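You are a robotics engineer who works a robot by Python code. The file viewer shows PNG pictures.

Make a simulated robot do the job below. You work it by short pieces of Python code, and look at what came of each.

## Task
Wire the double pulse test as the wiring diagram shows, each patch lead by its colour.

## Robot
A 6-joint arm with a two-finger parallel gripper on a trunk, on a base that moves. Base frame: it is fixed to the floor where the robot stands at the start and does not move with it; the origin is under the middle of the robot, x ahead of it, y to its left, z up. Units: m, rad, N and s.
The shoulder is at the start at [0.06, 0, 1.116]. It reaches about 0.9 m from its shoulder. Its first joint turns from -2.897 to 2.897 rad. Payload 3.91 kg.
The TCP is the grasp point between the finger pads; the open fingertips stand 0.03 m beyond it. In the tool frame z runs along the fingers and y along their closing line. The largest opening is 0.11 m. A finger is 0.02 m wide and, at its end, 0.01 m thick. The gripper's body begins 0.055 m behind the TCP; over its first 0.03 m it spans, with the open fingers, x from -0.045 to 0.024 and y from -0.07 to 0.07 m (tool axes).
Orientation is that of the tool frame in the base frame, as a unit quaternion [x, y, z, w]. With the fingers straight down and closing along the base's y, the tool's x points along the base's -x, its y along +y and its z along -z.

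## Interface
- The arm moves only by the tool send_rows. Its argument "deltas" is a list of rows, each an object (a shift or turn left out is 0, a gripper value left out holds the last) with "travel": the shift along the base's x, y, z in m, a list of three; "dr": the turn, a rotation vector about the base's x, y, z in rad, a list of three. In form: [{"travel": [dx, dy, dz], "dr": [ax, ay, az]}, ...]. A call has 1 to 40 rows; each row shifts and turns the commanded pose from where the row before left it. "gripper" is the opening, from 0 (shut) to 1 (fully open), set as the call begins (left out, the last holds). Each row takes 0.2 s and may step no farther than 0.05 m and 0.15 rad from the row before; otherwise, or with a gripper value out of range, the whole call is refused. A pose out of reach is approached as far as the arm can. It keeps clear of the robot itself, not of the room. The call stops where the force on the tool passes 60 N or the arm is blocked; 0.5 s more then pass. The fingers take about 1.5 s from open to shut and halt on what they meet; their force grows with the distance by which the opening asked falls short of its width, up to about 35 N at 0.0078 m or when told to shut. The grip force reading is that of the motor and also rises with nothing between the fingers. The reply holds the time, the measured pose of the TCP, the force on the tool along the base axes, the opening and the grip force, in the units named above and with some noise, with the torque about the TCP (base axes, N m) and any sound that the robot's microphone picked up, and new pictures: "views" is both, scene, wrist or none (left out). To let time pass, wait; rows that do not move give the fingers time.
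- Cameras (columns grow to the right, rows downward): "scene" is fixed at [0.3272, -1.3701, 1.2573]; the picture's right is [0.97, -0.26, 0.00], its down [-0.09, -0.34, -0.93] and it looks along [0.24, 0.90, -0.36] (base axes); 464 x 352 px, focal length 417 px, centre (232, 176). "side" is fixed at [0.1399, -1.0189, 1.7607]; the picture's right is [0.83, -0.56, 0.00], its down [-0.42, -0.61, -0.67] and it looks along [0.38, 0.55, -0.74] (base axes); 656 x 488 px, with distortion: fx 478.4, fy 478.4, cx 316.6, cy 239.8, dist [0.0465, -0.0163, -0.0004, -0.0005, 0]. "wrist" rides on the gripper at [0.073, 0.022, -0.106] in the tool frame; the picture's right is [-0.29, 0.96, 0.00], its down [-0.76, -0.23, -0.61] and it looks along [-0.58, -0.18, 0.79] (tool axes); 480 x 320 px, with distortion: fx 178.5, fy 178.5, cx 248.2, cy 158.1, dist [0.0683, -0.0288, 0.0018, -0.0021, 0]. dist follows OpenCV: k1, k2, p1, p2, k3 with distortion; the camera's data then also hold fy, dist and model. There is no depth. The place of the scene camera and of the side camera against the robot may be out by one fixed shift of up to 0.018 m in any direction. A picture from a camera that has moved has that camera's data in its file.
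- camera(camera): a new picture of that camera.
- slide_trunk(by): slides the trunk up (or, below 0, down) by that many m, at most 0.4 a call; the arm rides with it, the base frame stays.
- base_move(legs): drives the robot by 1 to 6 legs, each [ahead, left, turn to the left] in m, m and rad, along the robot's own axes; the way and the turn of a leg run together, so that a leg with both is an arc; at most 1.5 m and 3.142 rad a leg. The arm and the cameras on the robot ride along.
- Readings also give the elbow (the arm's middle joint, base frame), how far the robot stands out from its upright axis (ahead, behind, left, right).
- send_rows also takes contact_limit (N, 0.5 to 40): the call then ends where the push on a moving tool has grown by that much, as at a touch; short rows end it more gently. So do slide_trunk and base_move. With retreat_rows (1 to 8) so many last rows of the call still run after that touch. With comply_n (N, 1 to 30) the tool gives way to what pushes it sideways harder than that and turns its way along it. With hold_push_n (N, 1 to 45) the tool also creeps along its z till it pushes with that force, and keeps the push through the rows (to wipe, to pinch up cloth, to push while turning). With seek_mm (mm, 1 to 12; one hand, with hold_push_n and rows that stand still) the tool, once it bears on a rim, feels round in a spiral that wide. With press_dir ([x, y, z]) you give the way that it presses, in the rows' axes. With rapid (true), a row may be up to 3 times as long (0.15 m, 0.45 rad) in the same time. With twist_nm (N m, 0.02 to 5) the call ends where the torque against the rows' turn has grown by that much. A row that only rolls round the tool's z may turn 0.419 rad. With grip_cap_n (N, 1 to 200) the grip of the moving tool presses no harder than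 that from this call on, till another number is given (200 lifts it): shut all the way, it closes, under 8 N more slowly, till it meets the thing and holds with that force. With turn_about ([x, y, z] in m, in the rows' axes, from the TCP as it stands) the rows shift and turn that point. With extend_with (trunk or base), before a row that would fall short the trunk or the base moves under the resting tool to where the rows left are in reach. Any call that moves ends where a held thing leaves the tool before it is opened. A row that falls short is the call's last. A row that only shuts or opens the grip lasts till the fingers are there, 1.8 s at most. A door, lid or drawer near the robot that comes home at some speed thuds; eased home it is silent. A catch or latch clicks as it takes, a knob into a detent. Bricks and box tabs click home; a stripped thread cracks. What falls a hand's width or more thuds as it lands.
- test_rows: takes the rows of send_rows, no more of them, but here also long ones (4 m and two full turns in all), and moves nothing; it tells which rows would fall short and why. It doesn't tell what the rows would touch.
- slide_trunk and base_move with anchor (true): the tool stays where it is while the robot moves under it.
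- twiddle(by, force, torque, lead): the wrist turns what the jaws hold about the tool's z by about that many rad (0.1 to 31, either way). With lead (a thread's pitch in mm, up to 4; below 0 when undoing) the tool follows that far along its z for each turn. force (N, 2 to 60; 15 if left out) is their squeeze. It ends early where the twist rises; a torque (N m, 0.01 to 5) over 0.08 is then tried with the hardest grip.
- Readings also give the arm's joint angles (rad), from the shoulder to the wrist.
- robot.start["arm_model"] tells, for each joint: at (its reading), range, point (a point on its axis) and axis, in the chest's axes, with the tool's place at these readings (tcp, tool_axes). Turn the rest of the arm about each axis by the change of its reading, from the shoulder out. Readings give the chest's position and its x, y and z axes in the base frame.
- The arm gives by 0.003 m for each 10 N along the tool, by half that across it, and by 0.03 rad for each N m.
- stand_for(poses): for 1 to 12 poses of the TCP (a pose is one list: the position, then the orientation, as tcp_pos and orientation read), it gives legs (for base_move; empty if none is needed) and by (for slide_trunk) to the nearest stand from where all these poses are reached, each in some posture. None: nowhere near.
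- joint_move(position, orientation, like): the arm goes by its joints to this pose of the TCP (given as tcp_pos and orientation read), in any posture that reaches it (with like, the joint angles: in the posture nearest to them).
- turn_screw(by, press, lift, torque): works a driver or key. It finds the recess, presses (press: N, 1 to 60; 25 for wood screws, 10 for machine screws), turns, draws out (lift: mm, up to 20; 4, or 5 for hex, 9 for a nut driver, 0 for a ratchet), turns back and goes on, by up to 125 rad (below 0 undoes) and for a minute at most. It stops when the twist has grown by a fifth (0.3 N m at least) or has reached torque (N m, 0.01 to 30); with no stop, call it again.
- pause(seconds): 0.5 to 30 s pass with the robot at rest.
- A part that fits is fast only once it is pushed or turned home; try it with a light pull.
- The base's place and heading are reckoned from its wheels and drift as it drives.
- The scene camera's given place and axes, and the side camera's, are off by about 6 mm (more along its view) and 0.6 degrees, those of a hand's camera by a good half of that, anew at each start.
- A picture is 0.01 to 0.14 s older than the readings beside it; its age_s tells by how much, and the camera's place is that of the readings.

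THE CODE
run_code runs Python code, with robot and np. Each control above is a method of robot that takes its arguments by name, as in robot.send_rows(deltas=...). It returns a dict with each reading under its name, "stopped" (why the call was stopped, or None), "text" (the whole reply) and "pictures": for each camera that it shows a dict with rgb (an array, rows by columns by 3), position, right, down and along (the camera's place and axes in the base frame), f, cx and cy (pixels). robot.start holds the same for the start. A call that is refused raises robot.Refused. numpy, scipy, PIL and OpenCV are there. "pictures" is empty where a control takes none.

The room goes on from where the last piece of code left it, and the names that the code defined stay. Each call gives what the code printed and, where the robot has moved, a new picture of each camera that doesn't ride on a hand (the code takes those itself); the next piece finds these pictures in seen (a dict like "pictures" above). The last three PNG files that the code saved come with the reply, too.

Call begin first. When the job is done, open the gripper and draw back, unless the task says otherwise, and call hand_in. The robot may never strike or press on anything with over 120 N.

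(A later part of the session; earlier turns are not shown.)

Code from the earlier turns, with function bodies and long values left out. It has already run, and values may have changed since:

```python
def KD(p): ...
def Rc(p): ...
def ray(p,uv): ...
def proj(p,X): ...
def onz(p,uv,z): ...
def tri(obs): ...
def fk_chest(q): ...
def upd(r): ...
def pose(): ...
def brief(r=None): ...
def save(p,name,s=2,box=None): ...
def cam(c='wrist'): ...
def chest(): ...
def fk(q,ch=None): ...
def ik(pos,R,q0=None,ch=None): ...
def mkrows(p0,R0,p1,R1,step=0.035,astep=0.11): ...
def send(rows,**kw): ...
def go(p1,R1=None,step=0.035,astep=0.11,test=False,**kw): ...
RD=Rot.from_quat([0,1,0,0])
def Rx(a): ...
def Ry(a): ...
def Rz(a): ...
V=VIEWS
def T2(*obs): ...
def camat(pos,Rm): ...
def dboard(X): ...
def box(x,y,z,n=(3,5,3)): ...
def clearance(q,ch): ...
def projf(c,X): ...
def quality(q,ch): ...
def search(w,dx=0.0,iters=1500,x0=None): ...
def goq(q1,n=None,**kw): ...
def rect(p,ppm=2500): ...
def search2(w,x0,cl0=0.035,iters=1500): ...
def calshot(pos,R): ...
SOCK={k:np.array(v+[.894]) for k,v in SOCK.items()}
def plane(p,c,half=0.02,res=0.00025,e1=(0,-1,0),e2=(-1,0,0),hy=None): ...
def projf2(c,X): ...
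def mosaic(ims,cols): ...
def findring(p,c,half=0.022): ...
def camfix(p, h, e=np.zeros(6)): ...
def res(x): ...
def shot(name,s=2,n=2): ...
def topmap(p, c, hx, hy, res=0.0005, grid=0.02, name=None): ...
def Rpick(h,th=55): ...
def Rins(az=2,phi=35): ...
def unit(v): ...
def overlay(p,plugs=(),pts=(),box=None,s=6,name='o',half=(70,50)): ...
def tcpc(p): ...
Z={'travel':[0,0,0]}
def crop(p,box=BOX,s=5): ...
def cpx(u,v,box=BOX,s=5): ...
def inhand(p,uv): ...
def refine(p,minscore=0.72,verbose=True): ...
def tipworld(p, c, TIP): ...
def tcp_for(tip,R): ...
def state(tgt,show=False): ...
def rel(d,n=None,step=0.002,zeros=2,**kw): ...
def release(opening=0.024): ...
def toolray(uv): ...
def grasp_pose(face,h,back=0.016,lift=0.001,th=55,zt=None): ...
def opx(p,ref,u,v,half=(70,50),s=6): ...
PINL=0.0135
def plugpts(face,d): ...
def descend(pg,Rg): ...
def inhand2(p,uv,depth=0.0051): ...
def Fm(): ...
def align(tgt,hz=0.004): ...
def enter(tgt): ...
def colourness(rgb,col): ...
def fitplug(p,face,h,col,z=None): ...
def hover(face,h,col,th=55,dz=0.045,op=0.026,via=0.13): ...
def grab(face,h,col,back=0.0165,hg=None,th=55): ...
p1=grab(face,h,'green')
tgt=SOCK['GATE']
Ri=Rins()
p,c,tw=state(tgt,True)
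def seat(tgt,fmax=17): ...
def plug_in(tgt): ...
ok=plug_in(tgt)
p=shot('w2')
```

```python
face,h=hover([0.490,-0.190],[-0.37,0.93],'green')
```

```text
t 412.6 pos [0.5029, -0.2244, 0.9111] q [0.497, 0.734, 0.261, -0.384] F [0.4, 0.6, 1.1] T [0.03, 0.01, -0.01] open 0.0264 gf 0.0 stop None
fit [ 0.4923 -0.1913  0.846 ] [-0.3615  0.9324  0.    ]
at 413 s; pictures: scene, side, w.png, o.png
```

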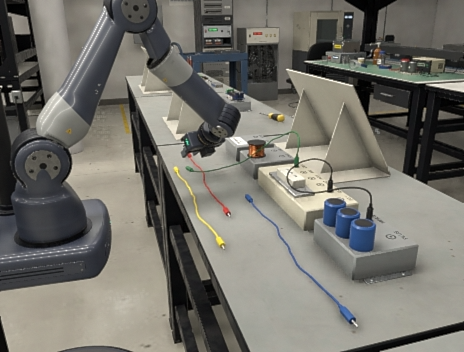

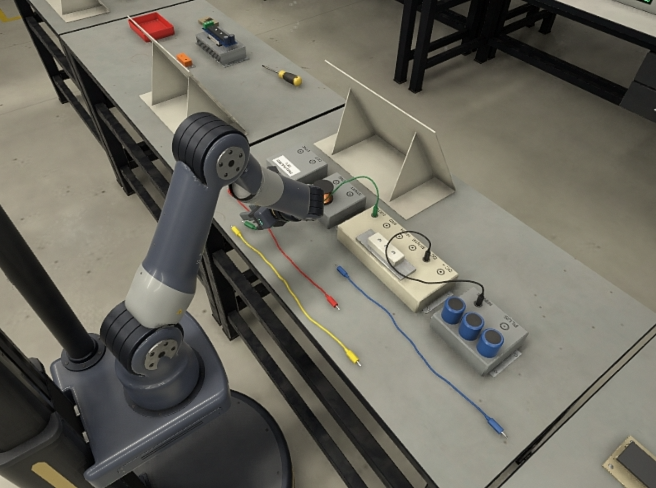

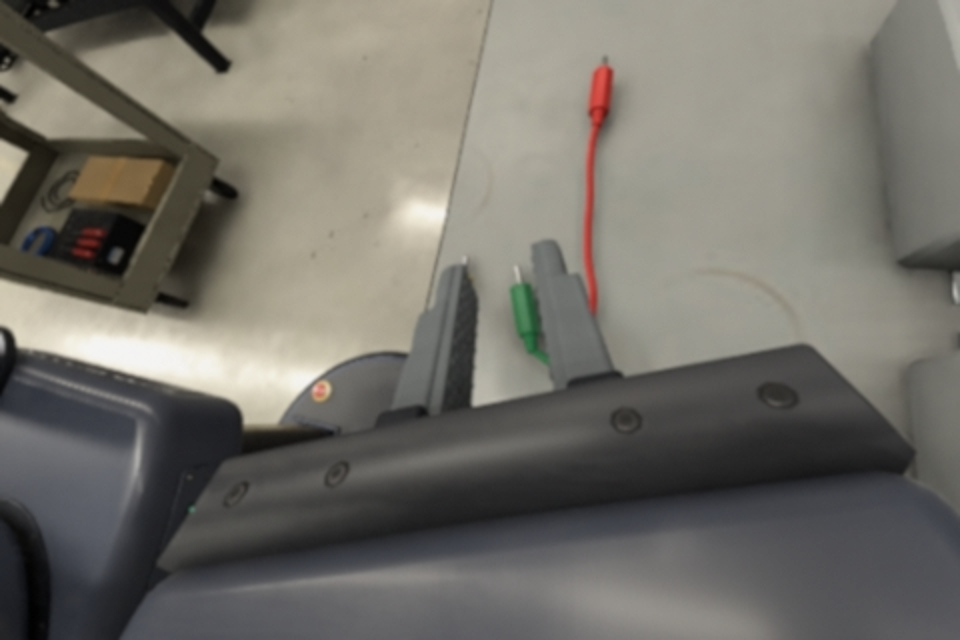

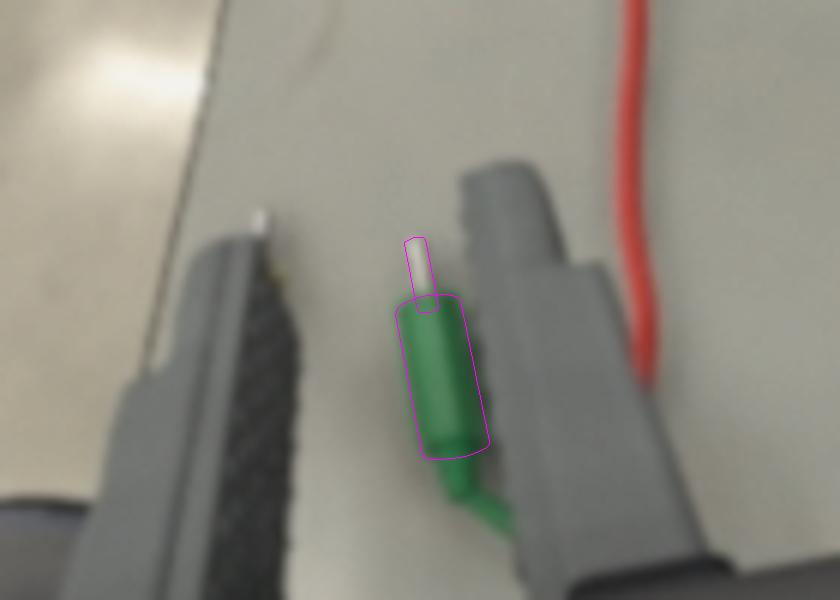

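```python
p1=grab(face,h,'green')
```

```text
fit [ 0.4915 -0.1913  0.846 ] [-0.3621  0.9321  0.    ]
corr [-0.0007  0.0018  0.    ]
touch dz [-0.0018  0.0026 -0.0017] True
t 421.2 pos [0.5026, -0.2217, 0.8669] q [0.502, 0.734, 0.258, -0.378] F [0.1, 0.6, 1.3] T [0.01, 0.03, 0.01] open 0.0108 gf 35.0 stop None
at 423 s; pictures: scene, side, m.png
```

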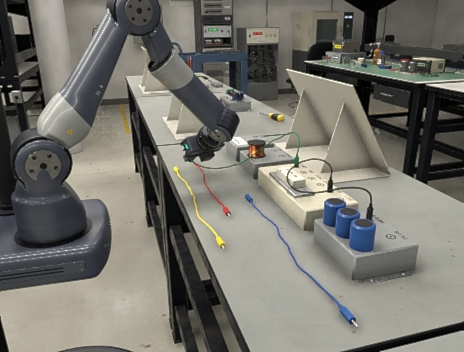

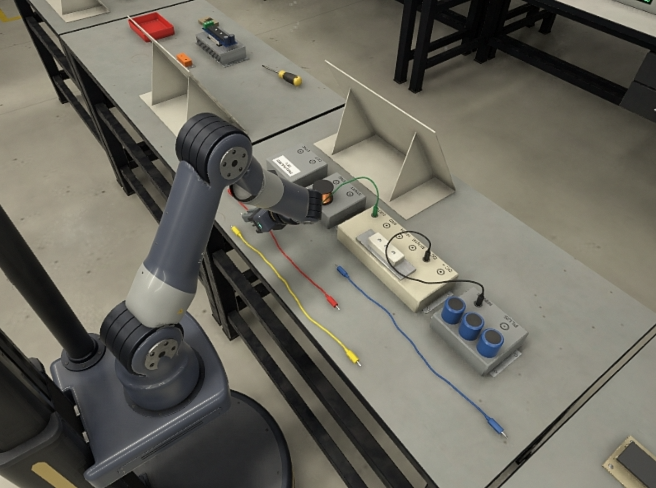

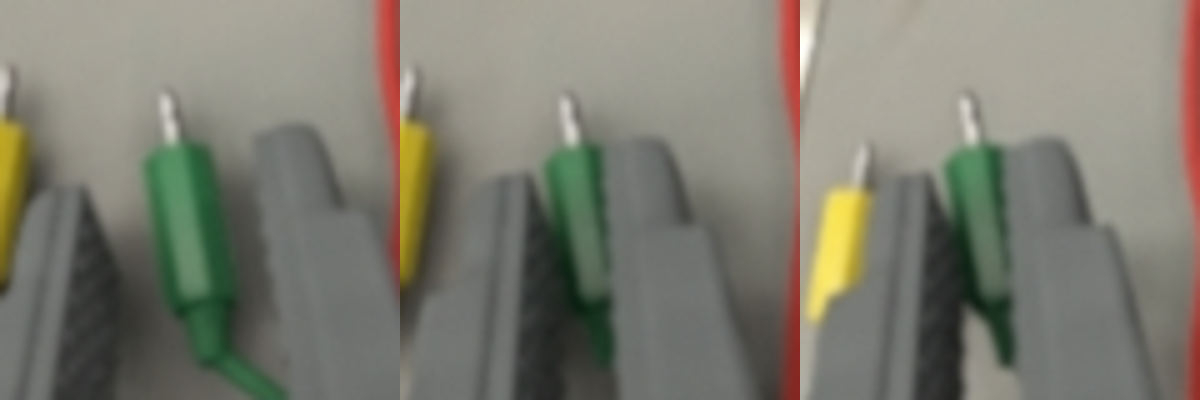

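```python
TIP=inhand2(p1,cpx(166,92))
tgt=SOCK['OUT'];Ri=Rins()
go([0.56,-0.30,1.0],step=0.015); sc1=cam('scene')
go([0.68,-0.30,1.06],Ri,step=0.02,astep=0.08); brief(); sc2=cam('scene')
go([0.76,-0.19,1.03],Ri,step=0.012,contact_limit=4); brief()
go(tcp_for(tgt+[0,0,0.05],Ri),Ri,step=0.012,contact_limit=4)
go(tcp_for(tgt+[0,0,0.02],Ri),Ri,step=0.008,contact_limit=4); p,c,tw=state(tgt,True)
overlay(c,[(tw+[0,0,PINL],[0,0,-1])],[tgt],half=(50,40),s=8);
save(np.hstack([crop(x,(180,50,380,230),2) for x in (sc1,sc2,cam('scene'))]),'sc',1)
```

```text
TIP [0.0114 0.0004 0.0517] along 0.0300997313914961
t 430.9 pos [0.6811, -0.2986, 1.0592] q [-0.016, 0.954, 0.006, 0.299] F [-0.2, 0.0, -0.6] T [0.01, 0.01, 0.02] open 0.0108 gf 34.7 stop None
t 436.9 pos [0.7576, -0.1912, 1.0287] q [-0.016, 0.953, 0.004, 0.302] F [0.3, 0.9, -0.6] T [0.0, 0.01, 0.02] open 0.0108 gf 35.3 stop None
tip-sock mm [ 0.6 -3.4 21.3] F [-0.1, -0.4, -0.5] T [0.02, -0.01, 0.0] stop False
at 442 s; pictures: scene, side, w.png, o.png, sc.png
```

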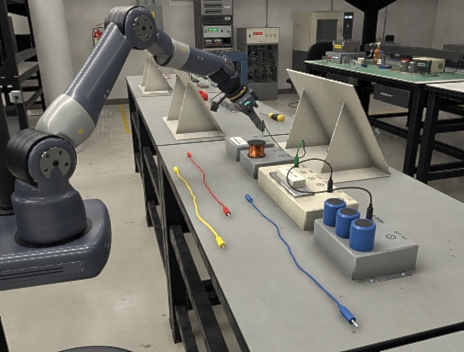

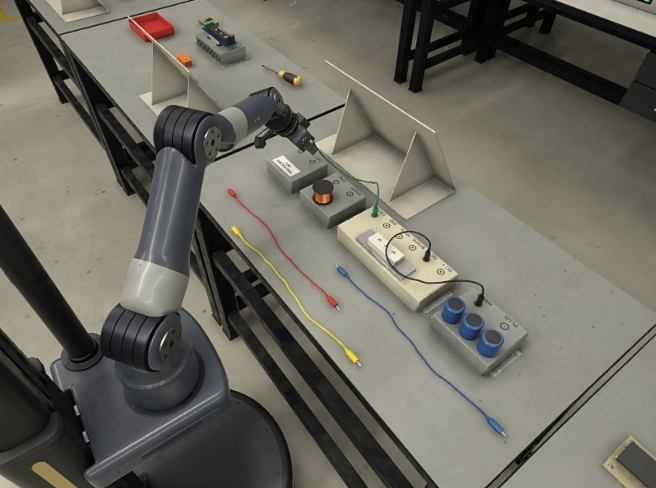

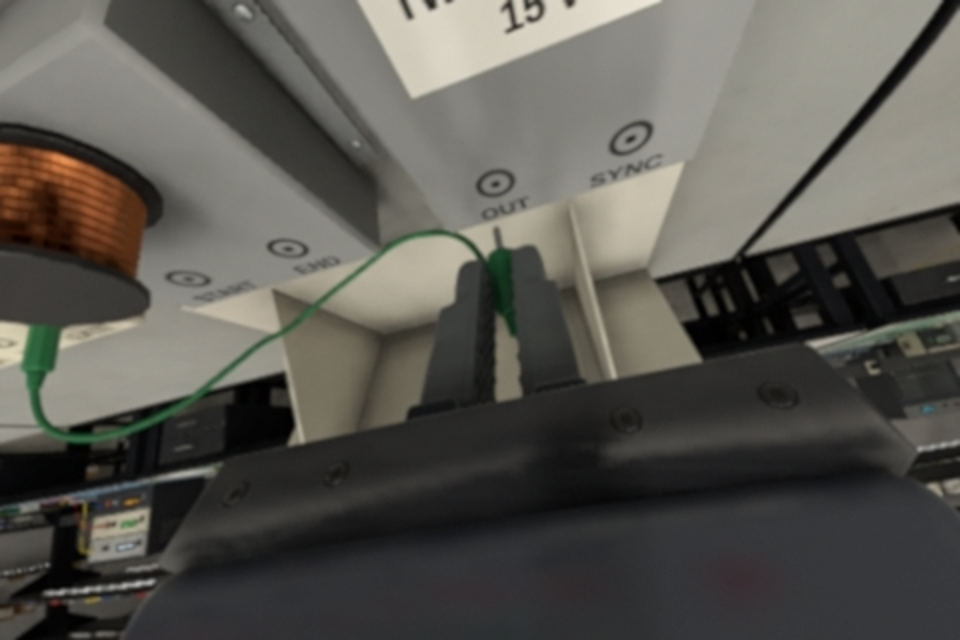

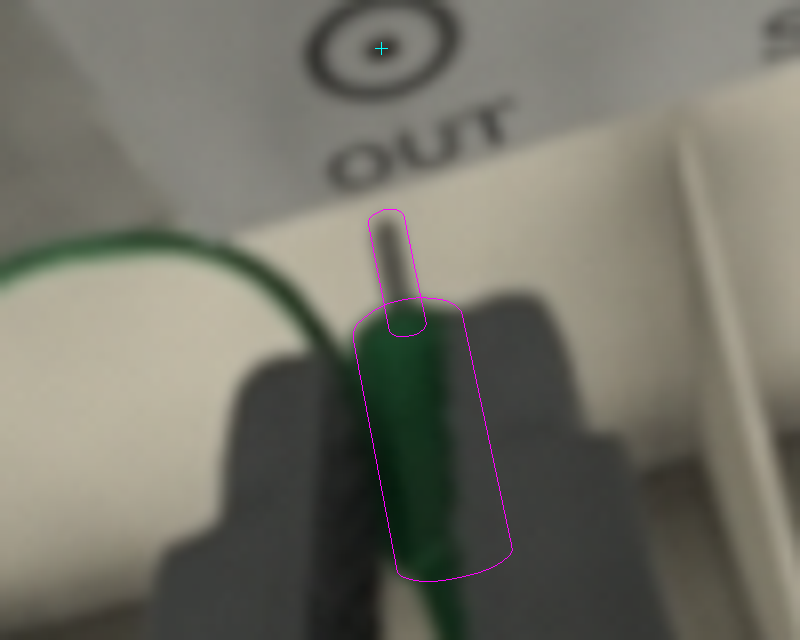

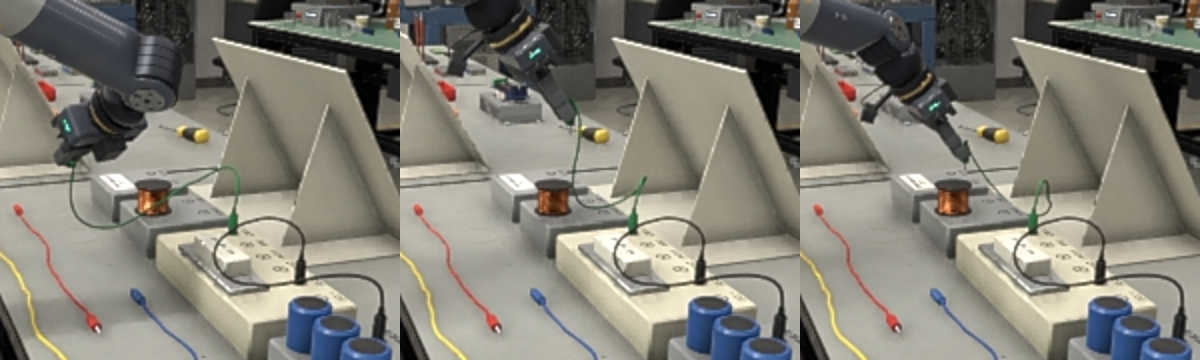

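```python
ok=plug_in(tgt); print(ok)
if ok:
    release(); shot('w')
    go([0.62,-0.28,1.08],Rz(17)*Ry(0)*RD); p=shot('w2')
```

```text
tip-sock mm [ 0.6 -3.4 21.3] F [-0.1, -0.4, -0.5] T [0.02, -0.01, 0.0] stop False
tip-sock mm [-1.2  1.2  7.3] F [-0.2, 0.3, -0.4] T [-0.03, 0.03, 0.02] stop False
tip-sock mm [-1.1  0.6  3.8] F [-0.3, 0.7, -0.2] T [-0.01, 0.03, 0.0] stop False
tip-sock mm [0.1 0.8 3.9] F [0.3, 0.1, 0.3] T [0.04, 0.0, -0.01] stop False
tip-sock mm [-0.5  0.2  2.9] F [1.0, 0.1, 0.6] T [0.01, 0.04, 0.01] stop False
tip-sock mm [-0.7 -0.5  0. ] F [1.0, 0.4, 0.1] T [-0.01, -0.02, -0.02] stop False
tip-sock mm [-0.2 -0.2 -1. ] F [0.5, 0.5, 0.1] T [0.05, 0.0, -0.02] stop False
tip-sock mm [-0.7  0.5 -2.8] F [1.4, -0.1, 1.8] T [0.0, -0.08, 0.01] stop False
tip-sock mm [-0.6  0.6 -4. ] F [-0.8, -0.7, 3.6] T [-0.02, 0.03, 0.01] stop False
tip-sock mm [-0.5  0.5 -6.9] F [1.1, -0.3, 3.5] T [-0.02, -0.17, 0.0] stop False
tip-sock mm [-0.6  0.5 -7.7] F [-0.2, -0.9, 5.1] T [-0.05, -0.09, -0.02] stop False
tip-sock mm [-0.6  0.6 -8.3] F [-0.4, -1.1, 7.9] T [-0.07, -0.18, -0.02] stop False
tip-sock mm [-0.5  0.7 -9. ] F [-0.5, -0.4, 9.2] T [0.0, -0.16, 0.04] stop False
tip-sock mm [-0.8  0.6 -9.5] F [0.5, -1.7, 12.5] T [-0.08, -0.24, -0.01] stop False
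tip-sock mm [ -0.8   0.7 -13.6] F [-1.4, -0.8, 9.5] T [-0.07, -0.1, -0.01] stop False
tip-sock mm [ -0.7   0.7 -13.6] F [-3.1, -1.3, 11.8] T [-0.07, -0.16, -0.06] stop False
tip-sock mm [ -0.5   0.7 -13.7] F [-0.1, -0.9, 15.5] T [-0.02, -0.31, 0.01] stop False
tip-sock mm [ -0.6   0.9 -13.6] F [0.1, 0.1, 17.7] T [-0.07, -0.34, -0.01] stop False
-- unload
tip-sock mm [ -0.7   0.8 -13.6] F [-1.4, -0.4, 14.8] T [-0.05, -0.25, 0.02] stop False
tip-sock mm [ -0.8   0.7 -13.6] F [0.9, 0.2, 6.7] T [-0.01, -0.21, 0.0] stop False
tip-sock mm [ -0.6   0.8 -13.7] F [0.0, 1.2, 5.4] T [0.01, -0.14, 0.04] stop False
tip-sock mm [ -0.7   0.8 -13.7] F [0.0, 2.7, 2.1] T [0.08, -0.09, 0.06] stop False
tip-sock mm [ -0.9   0.8 -13.5] F [-0.4, 2.1, 0.6] T [0.11, -0.06, 0.08] stop False
tip-sock mm [ -0.7   0.7 -13.6] F [0.3, 1.5, -1.8] T [0.0, -0.03, 0.0] stop False
tip-sock mm [ -0.8   0.7 -13.6] F [0.3, 0.5, -2.0] T [-0.02, -0.01, -0.01] stop False
tip-sock mm [ -0.7   0.8 -13.6] F [0.5, 1.4, 2.0] T [0.07, -0.1, 0.08] stop False
depths 0.013629818681840433 0.013567041030277838
True
t 476.6 pos [0.7301, -0.1247, 0.9227] q [-0.016, 0.954, 0.006, 0.298] F [-0.2, -0.3, 0.7] T [0.02, -0.01, 0.03] open 0.0238 gf 0.1 stop None
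t 479.2 pos [0.706, -0.1249, 0.9574] q [-0.016, 0.954, 0.006, 0.298] F [-1.8, -0.3, -0.3] T [0.03, -0.01, -0.03] open 0.0238 gf 0.0 stop None
at 483 s; pictures: scene, side, m.png, w.png, w2.png
```

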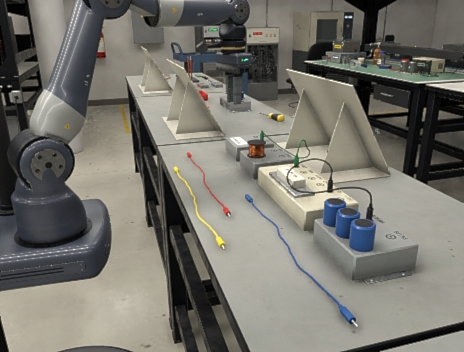

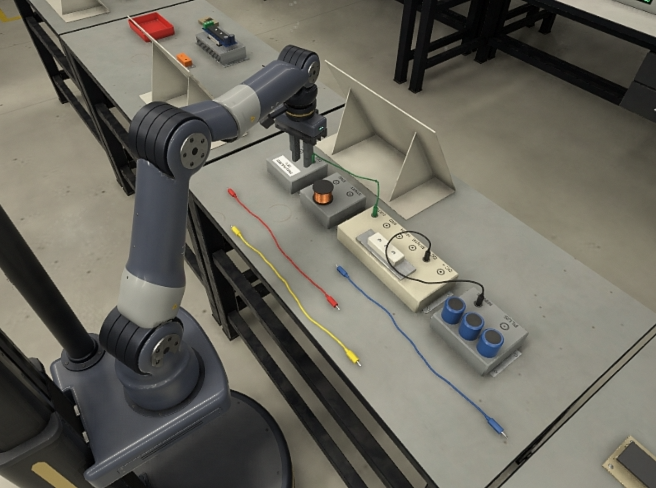

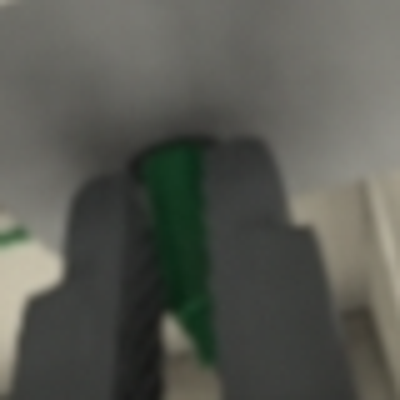

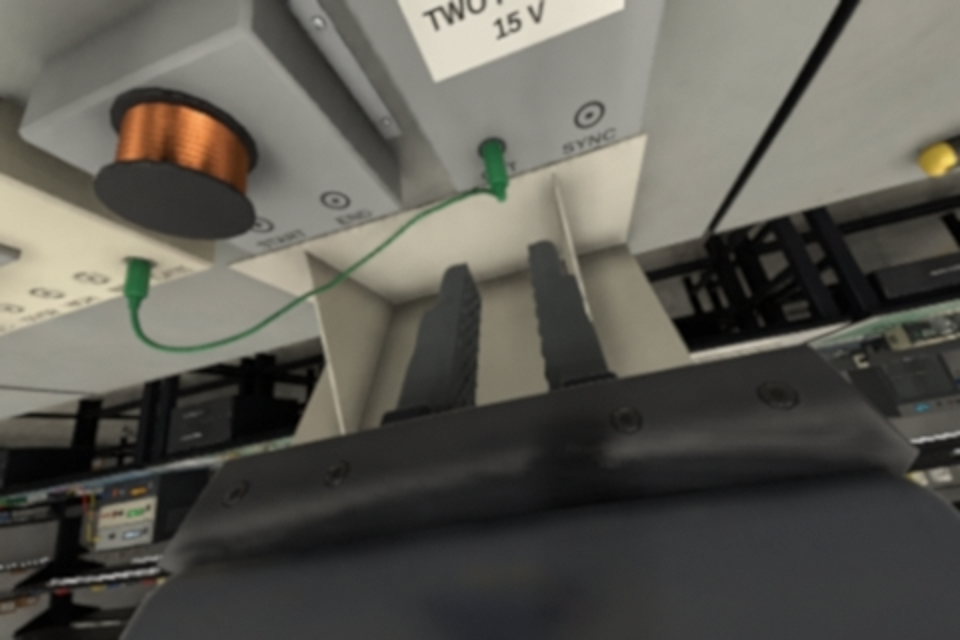

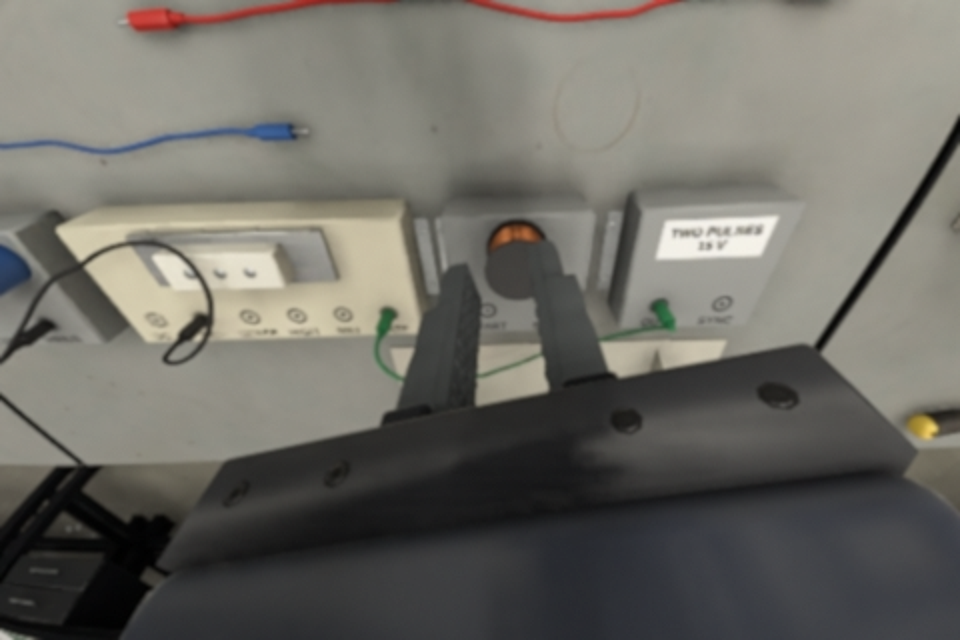

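```python
go([0.54,-0.55,1.08],Rz(70)*RD)
face,h=hover([0.488,-0.677],[0.07,-1],'yellow')
if np.linalg.norm(face[:2]-[0.488,-0.677])<0.005: p1=grab(face,h,'yellow')
```

```text
t 492.1 pos [0.4845, -0.6412, 0.9106] q [0.649, -0.606, 0.337, 0.314] F [-0.5, 0.7, -0.6] T [0.0, 0.0, 0.03] open 0.0256 gf 0.1 stop None
fit [ 0.4879 -0.6739  0.846 ] [ 0.0638 -0.998   0.    ]
fit [ 0.4882 -0.6756  0.846 ] [ 0.0695 -0.9976  0.    ]
corr [-0.0017 -0.0016  0.    ]
touch dz [-0.0009 -0.0018 -0.0018] True
t 500.4 pos [0.4842, -0.6431, 0.8659] q [0.648, -0.606, 0.337, 0.316] F [0.2, 0.0, 0.2] T [0.01, 0.0, 0.04] open 0.0108 gf 34.6 stop None
at 502 s; pictures: scene, side, w.png, o.png, m.png
```

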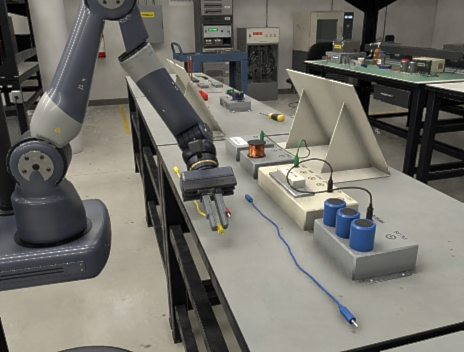

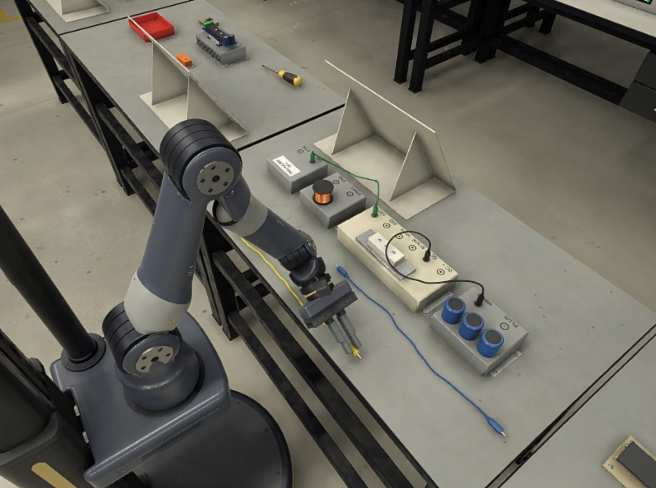

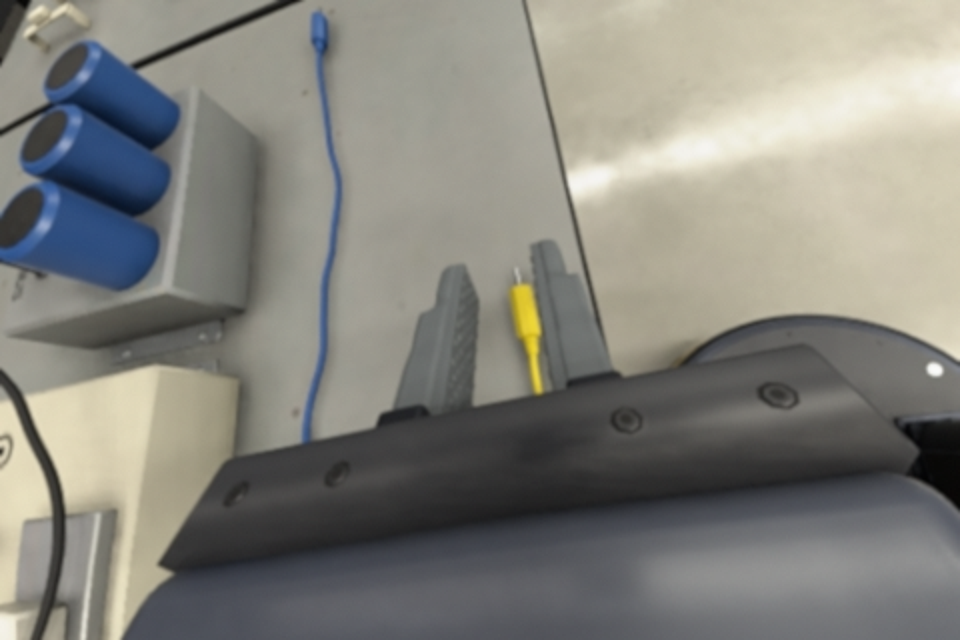

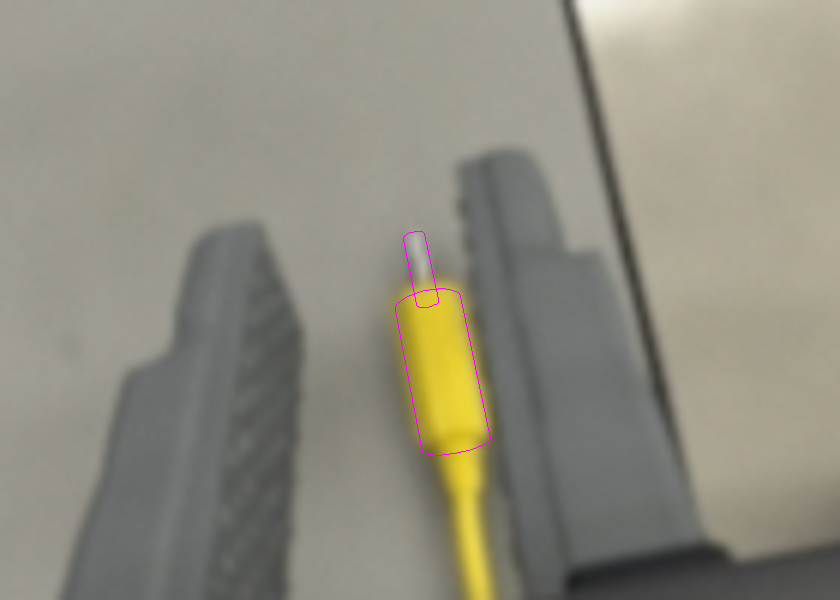

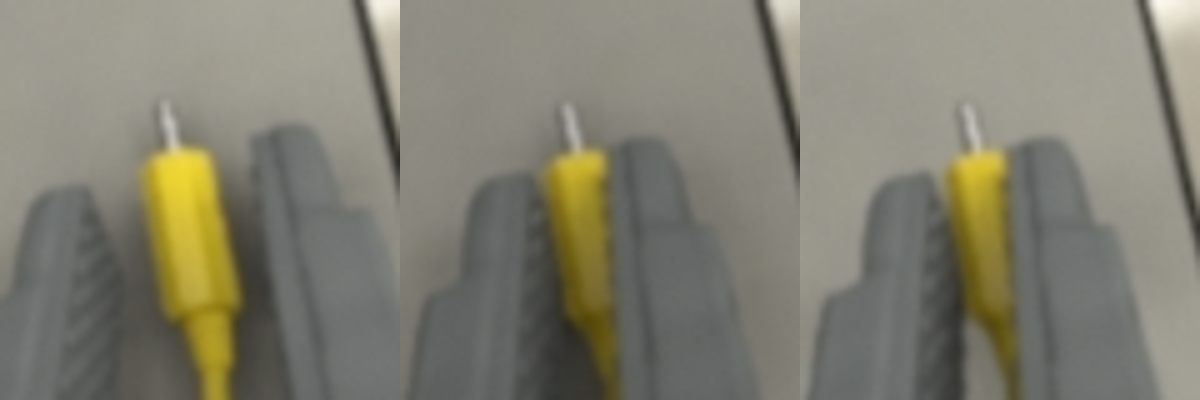

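```python
TIP=inhand2(p1,cpx(166,101))
tgt=SOCK['MID'];Ri=Rins()
go([0.505,-0.735,0.90],step=0.01); sc1=cam('scene')
go([0.53,-0.65,0.99],step=0.02)
go([0.64,-0.50,1.03],Ri,step=0.02,astep=0.08); brief(); sc2=cam('scene')
go(tcp_for(tgt+[0,0,0.08],Ri),Ri,step=0.012,contact_limit=5)
go(tcp_for(tgt+[0,0,0.02],Ri),Ri,step=0.008,contact_limit=4); p,c,tw=state(tgt,True)
overlay(c,[(tw+[0,0,PINL],[0,0,-1])],[tgt],half=(50,40),s=8);
save(np.hstack([crop(x,(150,70,370,260),2) for x in (sc1,sc2,cam('scene'))]),'sc',1)
```

```text
TIP [0.0104 0.0001 0.0503] along 0.028353793696381725
t 512.2 pos [0.6393, -0.5007, 1.0303] q [-0.016, 0.955, 0.005, 0.298] F [-0.4, -0.3, -0.4] T [-0.06, -0.01, -0.01] open 0.0108 gf 35.2 stop None
tip-sock mm [-0.6 -1.6 20. ] F [-0.4, -0.5, 0.6] T [-0.02, 0.0, -0.02] stop False
at 521 s; pictures: scene, side, w.png, o.png, sc.png
```

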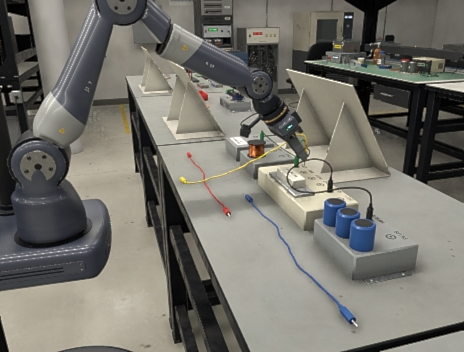

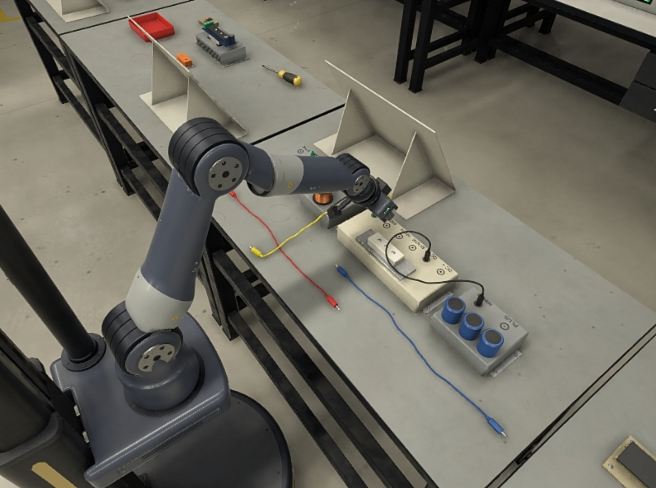

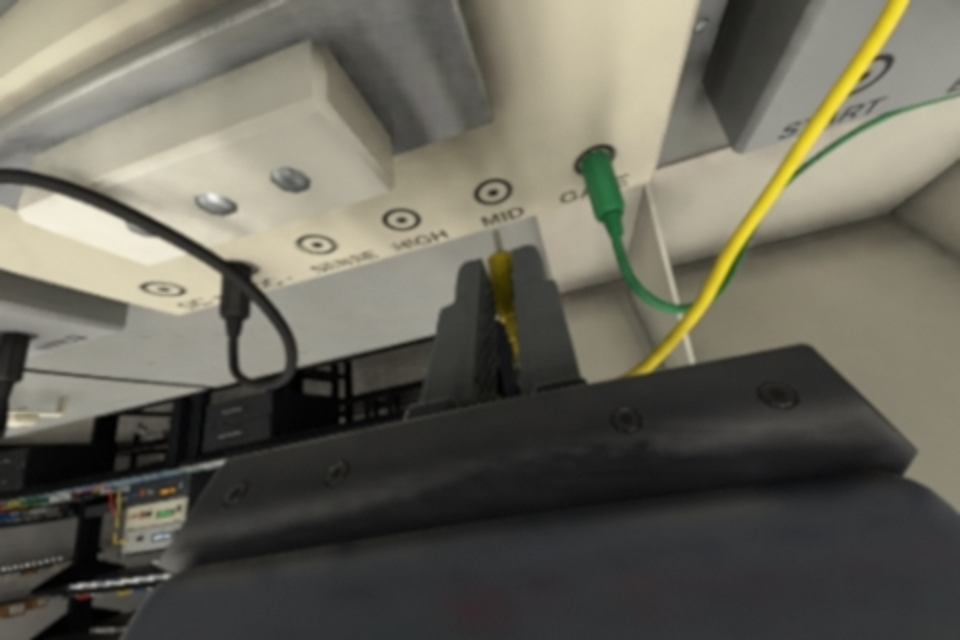

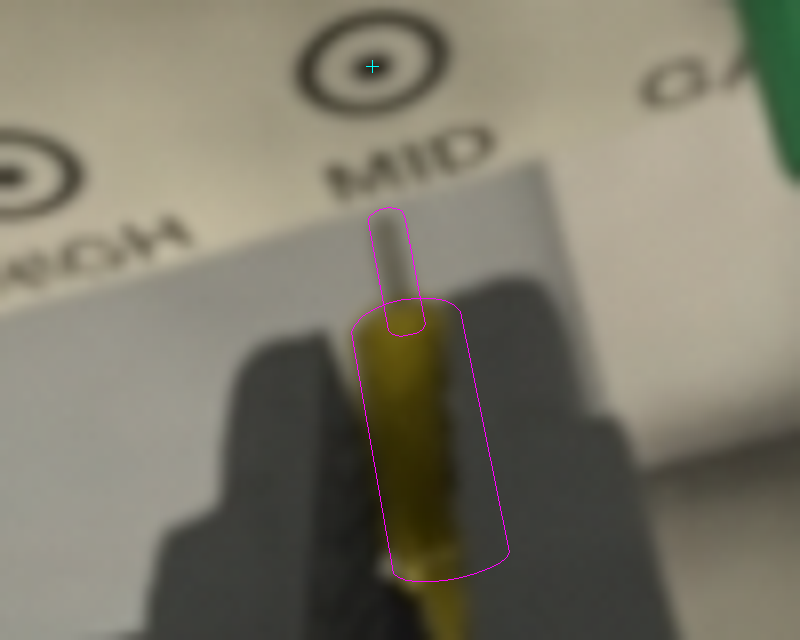

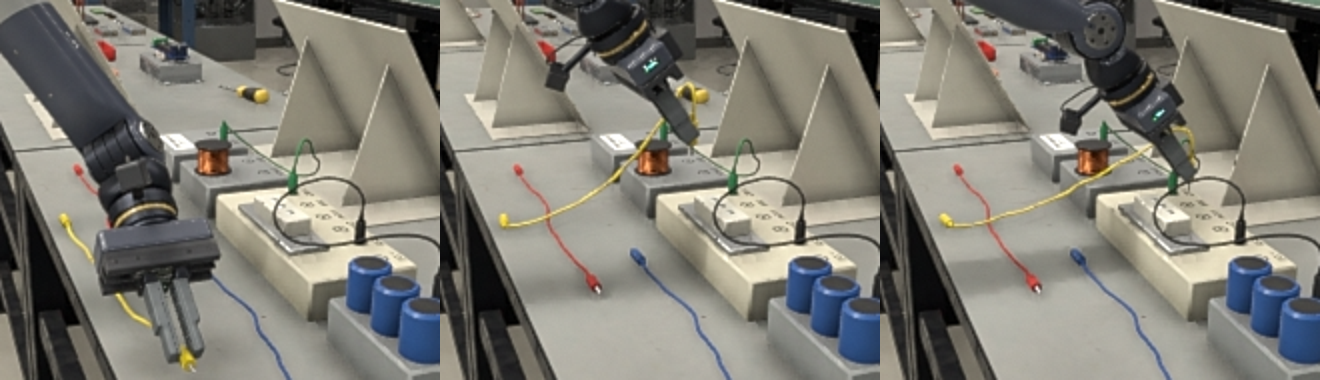

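```python
ok=plug_in(tgt); print(ok)
if ok:
    release(0.022); shot('w')
    go([0.55,-0.36,1.07],Rz(17)*Ry(12)*RD); p=shot('w2',s=0); topmap(p,[0.54,-0.36,0.846],0.12,0.2,res=0.0004,grid=0.04,name='t');
```

```text
tip-sock mm [-0.6 -1.6 20. ] F [-0.4, -0.5, 0.6] T [-0.02, 0.0, -0.02] stop False
tip-sock mm [1.  1.  8.1] F [0.0, 0.5, 0.0] T [-0.01, 0.02, -0.01] stop False
tip-sock mm [1.3 0.3 3.9] F [0.5, -0.2, -0.2] T [0.01, 0.02, -0.01] stop False
tip-sock mm [-0.6  0.1  3.4] F [-0.4, 0.8, -0.3] T [0.01, 0.01, 0.01] stop False
tip-sock mm [ 0.2 -0.3  1. ] F [-0.6, 0.0, -0.8] T [-0.03, -0.06, -0.01] stop False
tip-sock mm [-0.1  0.3 -0.5] F [-0.9, 1.5, 0.4] T [0.02, 0.06, -0.01] stop False
tip-sock mm [-1.2  0.5 -1. ] F [-2.4, 1.3, 1.2] T [0.07, 0.07, 0.06] stop False
tip-sock mm [-1.1  0.4 -3. ] F [-2.3, 0.8, 3.2] T [0.03, 0.02, 0.0] stop False
tip-sock mm [-0.9  0.5 -5.8] F [-1.3, -0.4, 3.4] T [-0.01, 0.01, -0.01] stop False
tip-sock mm [-0.9  0.5 -6.9] F [0.0, -1.2, 4.8] T [-0.07, -0.14, -0.04] stop False
tip-sock mm [-0.1  0.9 -8.4] F [-1.9, -0.6, 7.6] T [-0.01, -0.07, 0.0] stop False
tip-sock mm [-0.3  0.8 -8.7] F [-2.0, -1.5, 8.7] T [-0.06, -0.1, -0.01] stop False
tip-sock mm [-0.8  0.2 -8.8] F [-0.5, -1.3, 10.4] T [-0.05, -0.2, -0.01] stop False
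tip-sock mm [ -1.5  -0.1 -13.2] F [-2.1, -1.0, 8.4] T [0.0, -0.1, 0.01] stop False
tip-sock mm [ -1.4   0.3 -13.3] F [-0.2, 0.8, 10.3] T [0.04, -0.18, 0.02] stop False
tip-sock mm [ -0.1   1.6 -13.8] F [-1.0, 0.7, 15.0] T [0.05, -0.23, 0.04] stop False
tip-sock mm [ -0.6   0.7 -13.3] F [0.9, 0.2, 16.2] T [0.03, -0.31, 0.01] stop False
tip-sock mm [ -1.1   0.2 -13.1] F [2.2, 0.9, 20.8] T [0.05, -0.4, 0.08] stop False
-- unload
tip-sock mm [ -1.    1.  -14.4] F [0.6, -3.2, 15.4] T [-0.06, -0.27, -0.05] stop False
tip-sock mm [ -1.5   0.1 -12.9] F [1.3, -1.7, 11.1] T [-0.01, -0.26, -0.04] stop False
tip-sock mm [ -1.    0.4 -13.3] F [2.3, -0.1, 5.4] T [0.08, -0.2, 0.01] stop False
tip-sock mm [ -1.    0.4 -13.3] F [3.0, -0.1, 3.4] T [0.04, -0.2, 0.0] stop False
tip-sock mm [ -0.4   1.6 -12.2] F [3.5, 0.1, 0.1] T [0.03, -0.17, 0.02] stop False
tip-sock mm [ -0.5   0.8 -13.4] F [-1.0, 1.2, -4.2] T [0.05, 0.07, 0.01] stop False
tip-sock mm [ -0.7   0.6 -13.2] F [1.1, 0.5, 2.6] T [0.05, -0.05, 0.01] stop False
depths 0.013122332637511946 0.013378775805599985
True
t 553.9 pos [0.7397, -0.44, 0.9225] q [-0.018, 0.954, 0.003, 0.301] F [-0.3, -1.0, 0.0] T [-0.04, 0.03, 0.01] open 0.0217 gf 0.0 stop None
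t 556.5 pos [0.717, -0.4396, 0.9554] q [-0.018, 0.954, 0.003, 0.301] F [0.4, 0.3, 0.1] T [-0.01, 0.02, -0.02] open 0.0217 gf 0.0 stop None
at 561 s; pictures: scene, side, m.png, w.png, t.png
```

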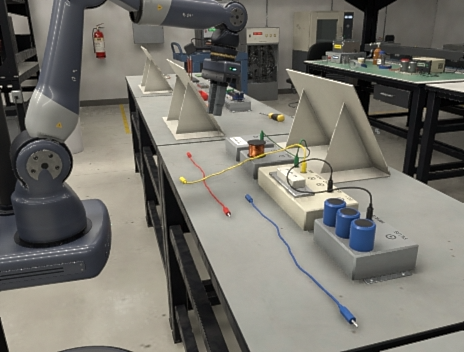

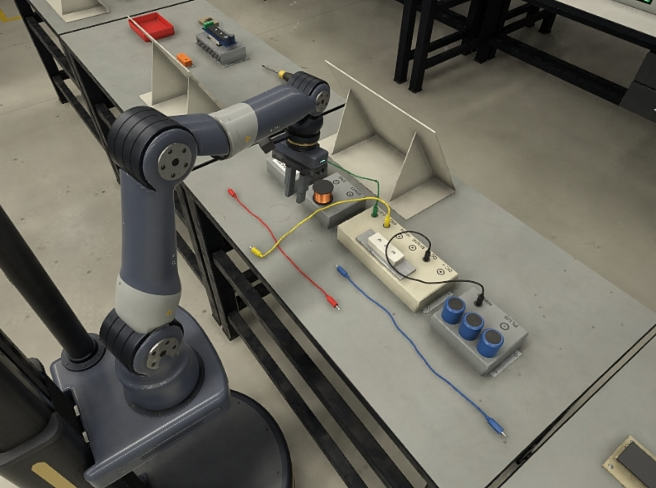

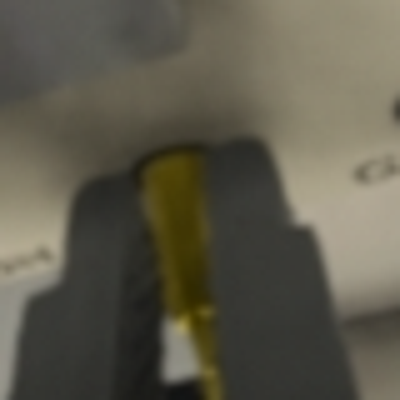

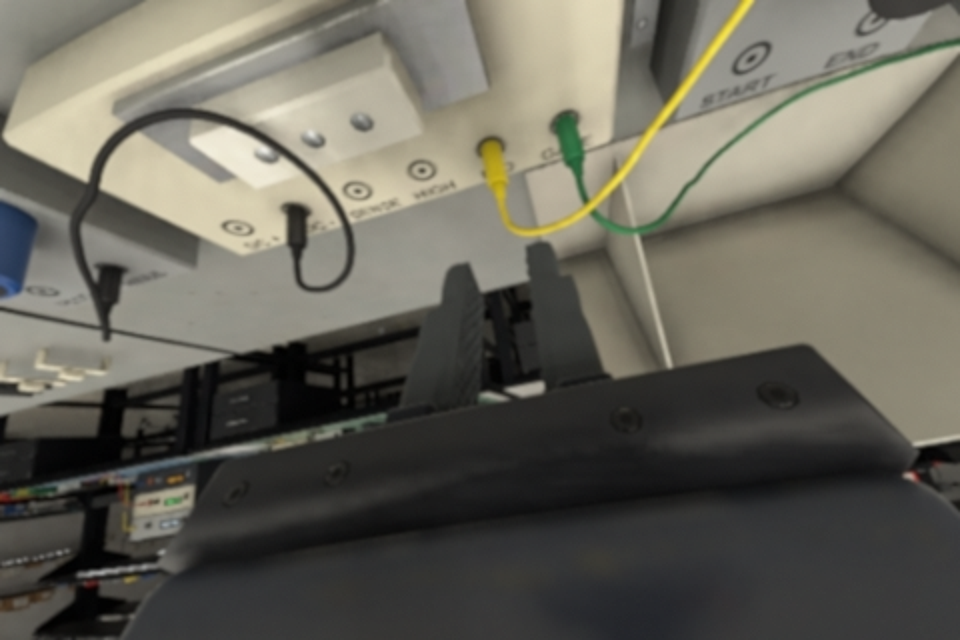

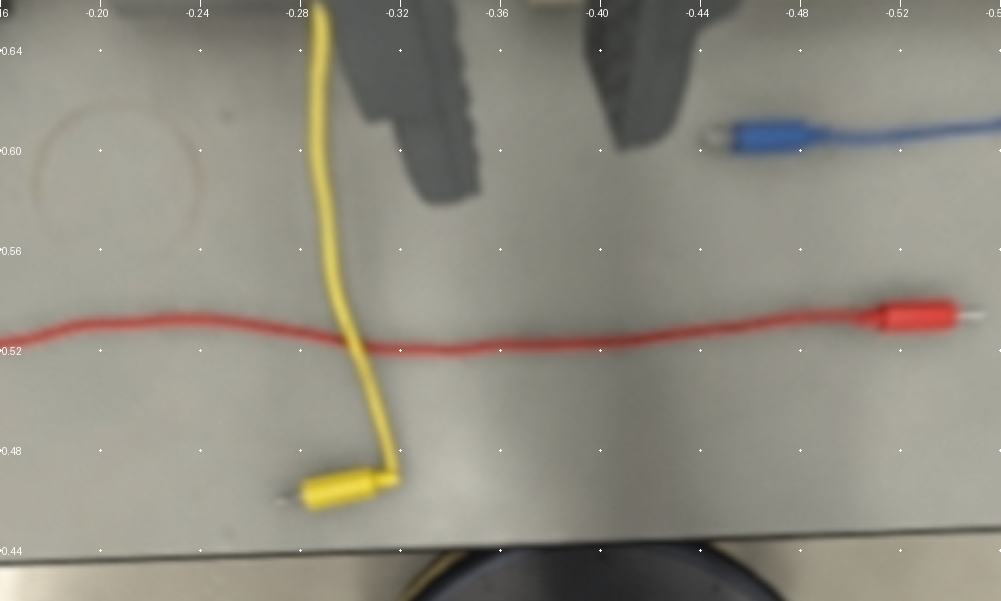

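```python
face,h=hover([0.462,-0.282],[-0.17,0.985],'yellow')
if np.linalg.norm(face[:2]-[0.462,-0.282])<0.005: p1=grab(face,h,'yellow',back=0.0175)
```

```text
t 568.4 pos [0.4677, -0.3156, 0.9117] q [0.569, 0.68, 0.298, -0.354] F [-0.4, 0.2, -0.2] T [-0.02, -0.01, 0.02] open 0.0259 gf 0.1 stop None
fit [ 0.4615 -0.2816  0.846 ] [-0.2261  0.9741  0.    ]
fit [ 0.462  -0.2827  0.846 ] [-0.2265  0.974   0.    ]
corr [-0.001   0.0011  0.    ]
touch dz [-0.0007  0.002  -0.0016] True
t 576.2 pos [0.4689, -0.3158, 0.8667] q [0.552, 0.694, 0.288, -0.363] F [-1.3, 1.0, 1.7] T [0.08, 0.03, -0.01] open 0.0107 gf 34.8 stop None
at 578 s; pictures: scene, side, w.png, o.png, m.png
```

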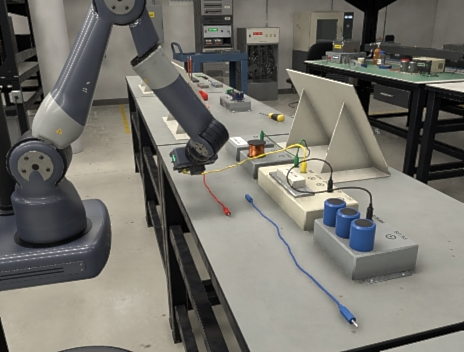

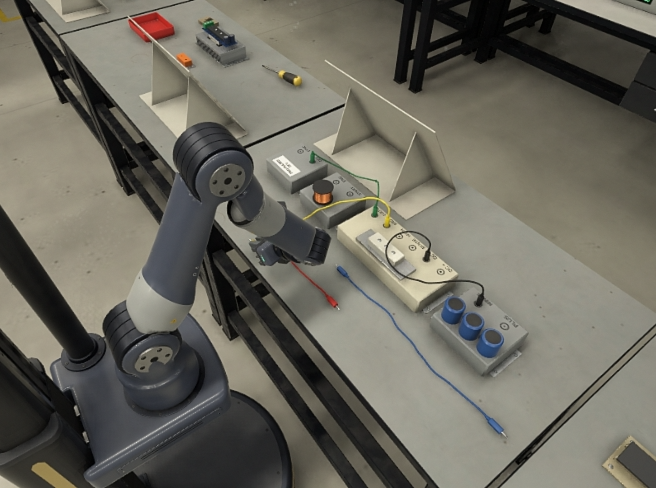

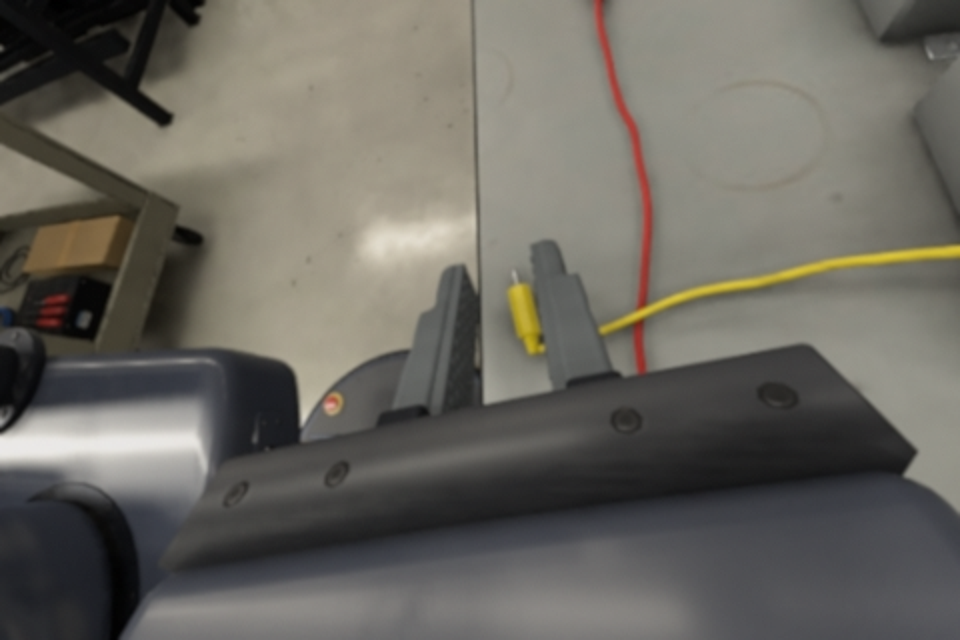

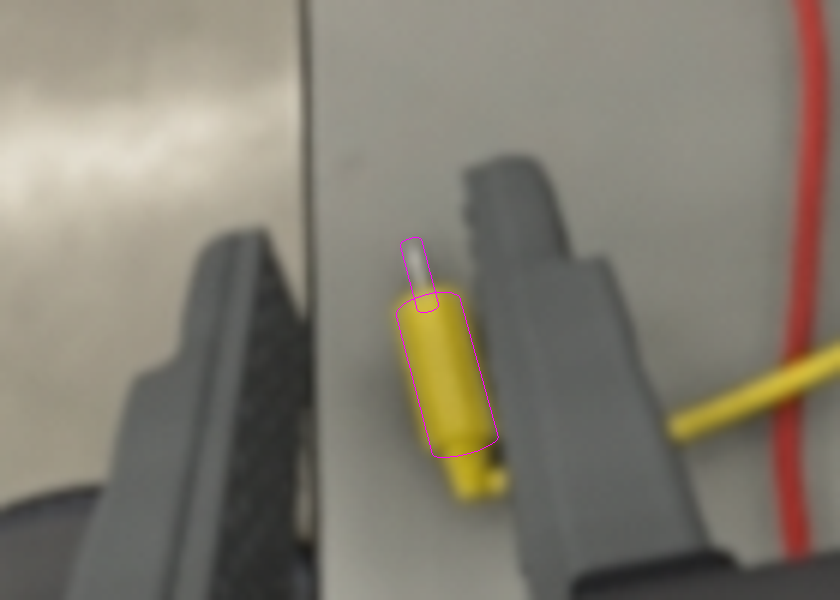

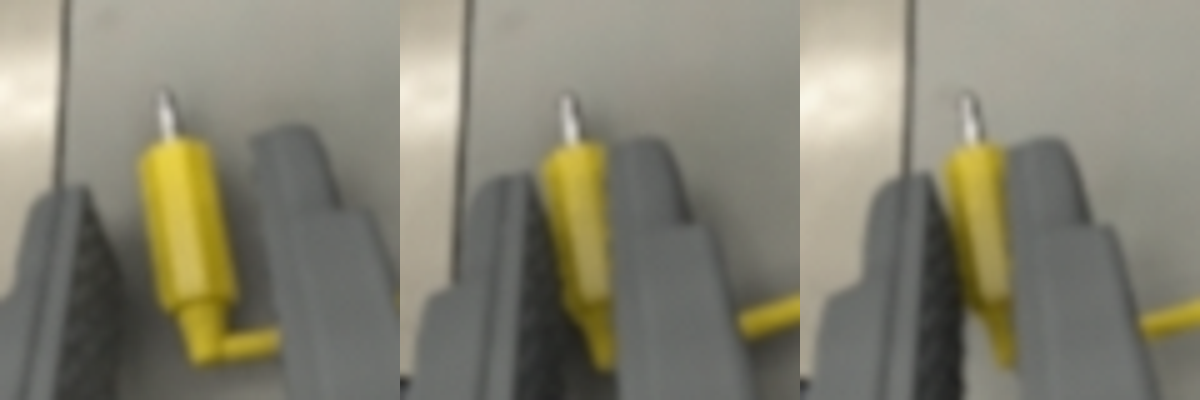

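```python
TIP=inhand2(p1,cpx(167,92))
tgt=SOCK['END'];Ri=Rins()
go([0.55,-0.35,1.02],step=0.015); sc1=cam('scene')
go([0.68,-0.34,1.10],Ri,step=0.02,astep=0.08); brief(); sc2=cam('scene')
go([0.78,-0.25,1.07],Ri,step=0.012,contact_limit=4); brief()
go([0.785,-0.215,1.0],Ri,step=0.012,contact_limit=4); brief()
go(tcp_for(tgt+[0.01,0,0.04],Ri),Ri,step=0.012,contact_limit=4)
go(tcp_for(tgt+[0,0,0.02],Ri),Ri,step=0.008,contact_limit=4); p,c,tw=state(tgt,True)
overlay(c,[(tw+[0,0,PINL],[0,0,-1])],[tgt],half=(50,40),s=8);
save(np.hstack([crop(x,(180,50,380,230),2) for x in (sc1,sc2,cam('scene'))]),'sc',1)
```

```text
TIP [0.0114 0.0006 0.0517] along 0.03004268655624258
t 585.7 pos [0.6804, -0.3393, 1.1003] q [-0.017, 0.954, 0.004, 0.299] F [0.4, 0.2, -0.6] T [0.0, -0.01, 0.02] open 0.0108 gf 35.7 stop None
t 592.2 pos [0.7776, -0.2512, 1.0685] q [-0.016, 0.953, 0.006, 0.303] F [-0.3, -0.6, 0.1] T [-0.01, -0.01, 0.0] open 0.0107 gf 35.5 stop None
t 595.8 pos [0.7855, -0.2161, 1.0021] q [-0.016, 0.954, 0.006, 0.298] F [-0.6, 0.9, -1.0] T [-0.01, 0.0, 0.0] open 0.0107 gf 34.9 stop None
tip-sock mm [-0.1 -0.5 19.4] F [0.1, 0.4, -0.1] T [0.01, 0.04, -0.05] stop False
at 600 s; pictures: scene, side, w.png, o.png, sc.png
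```

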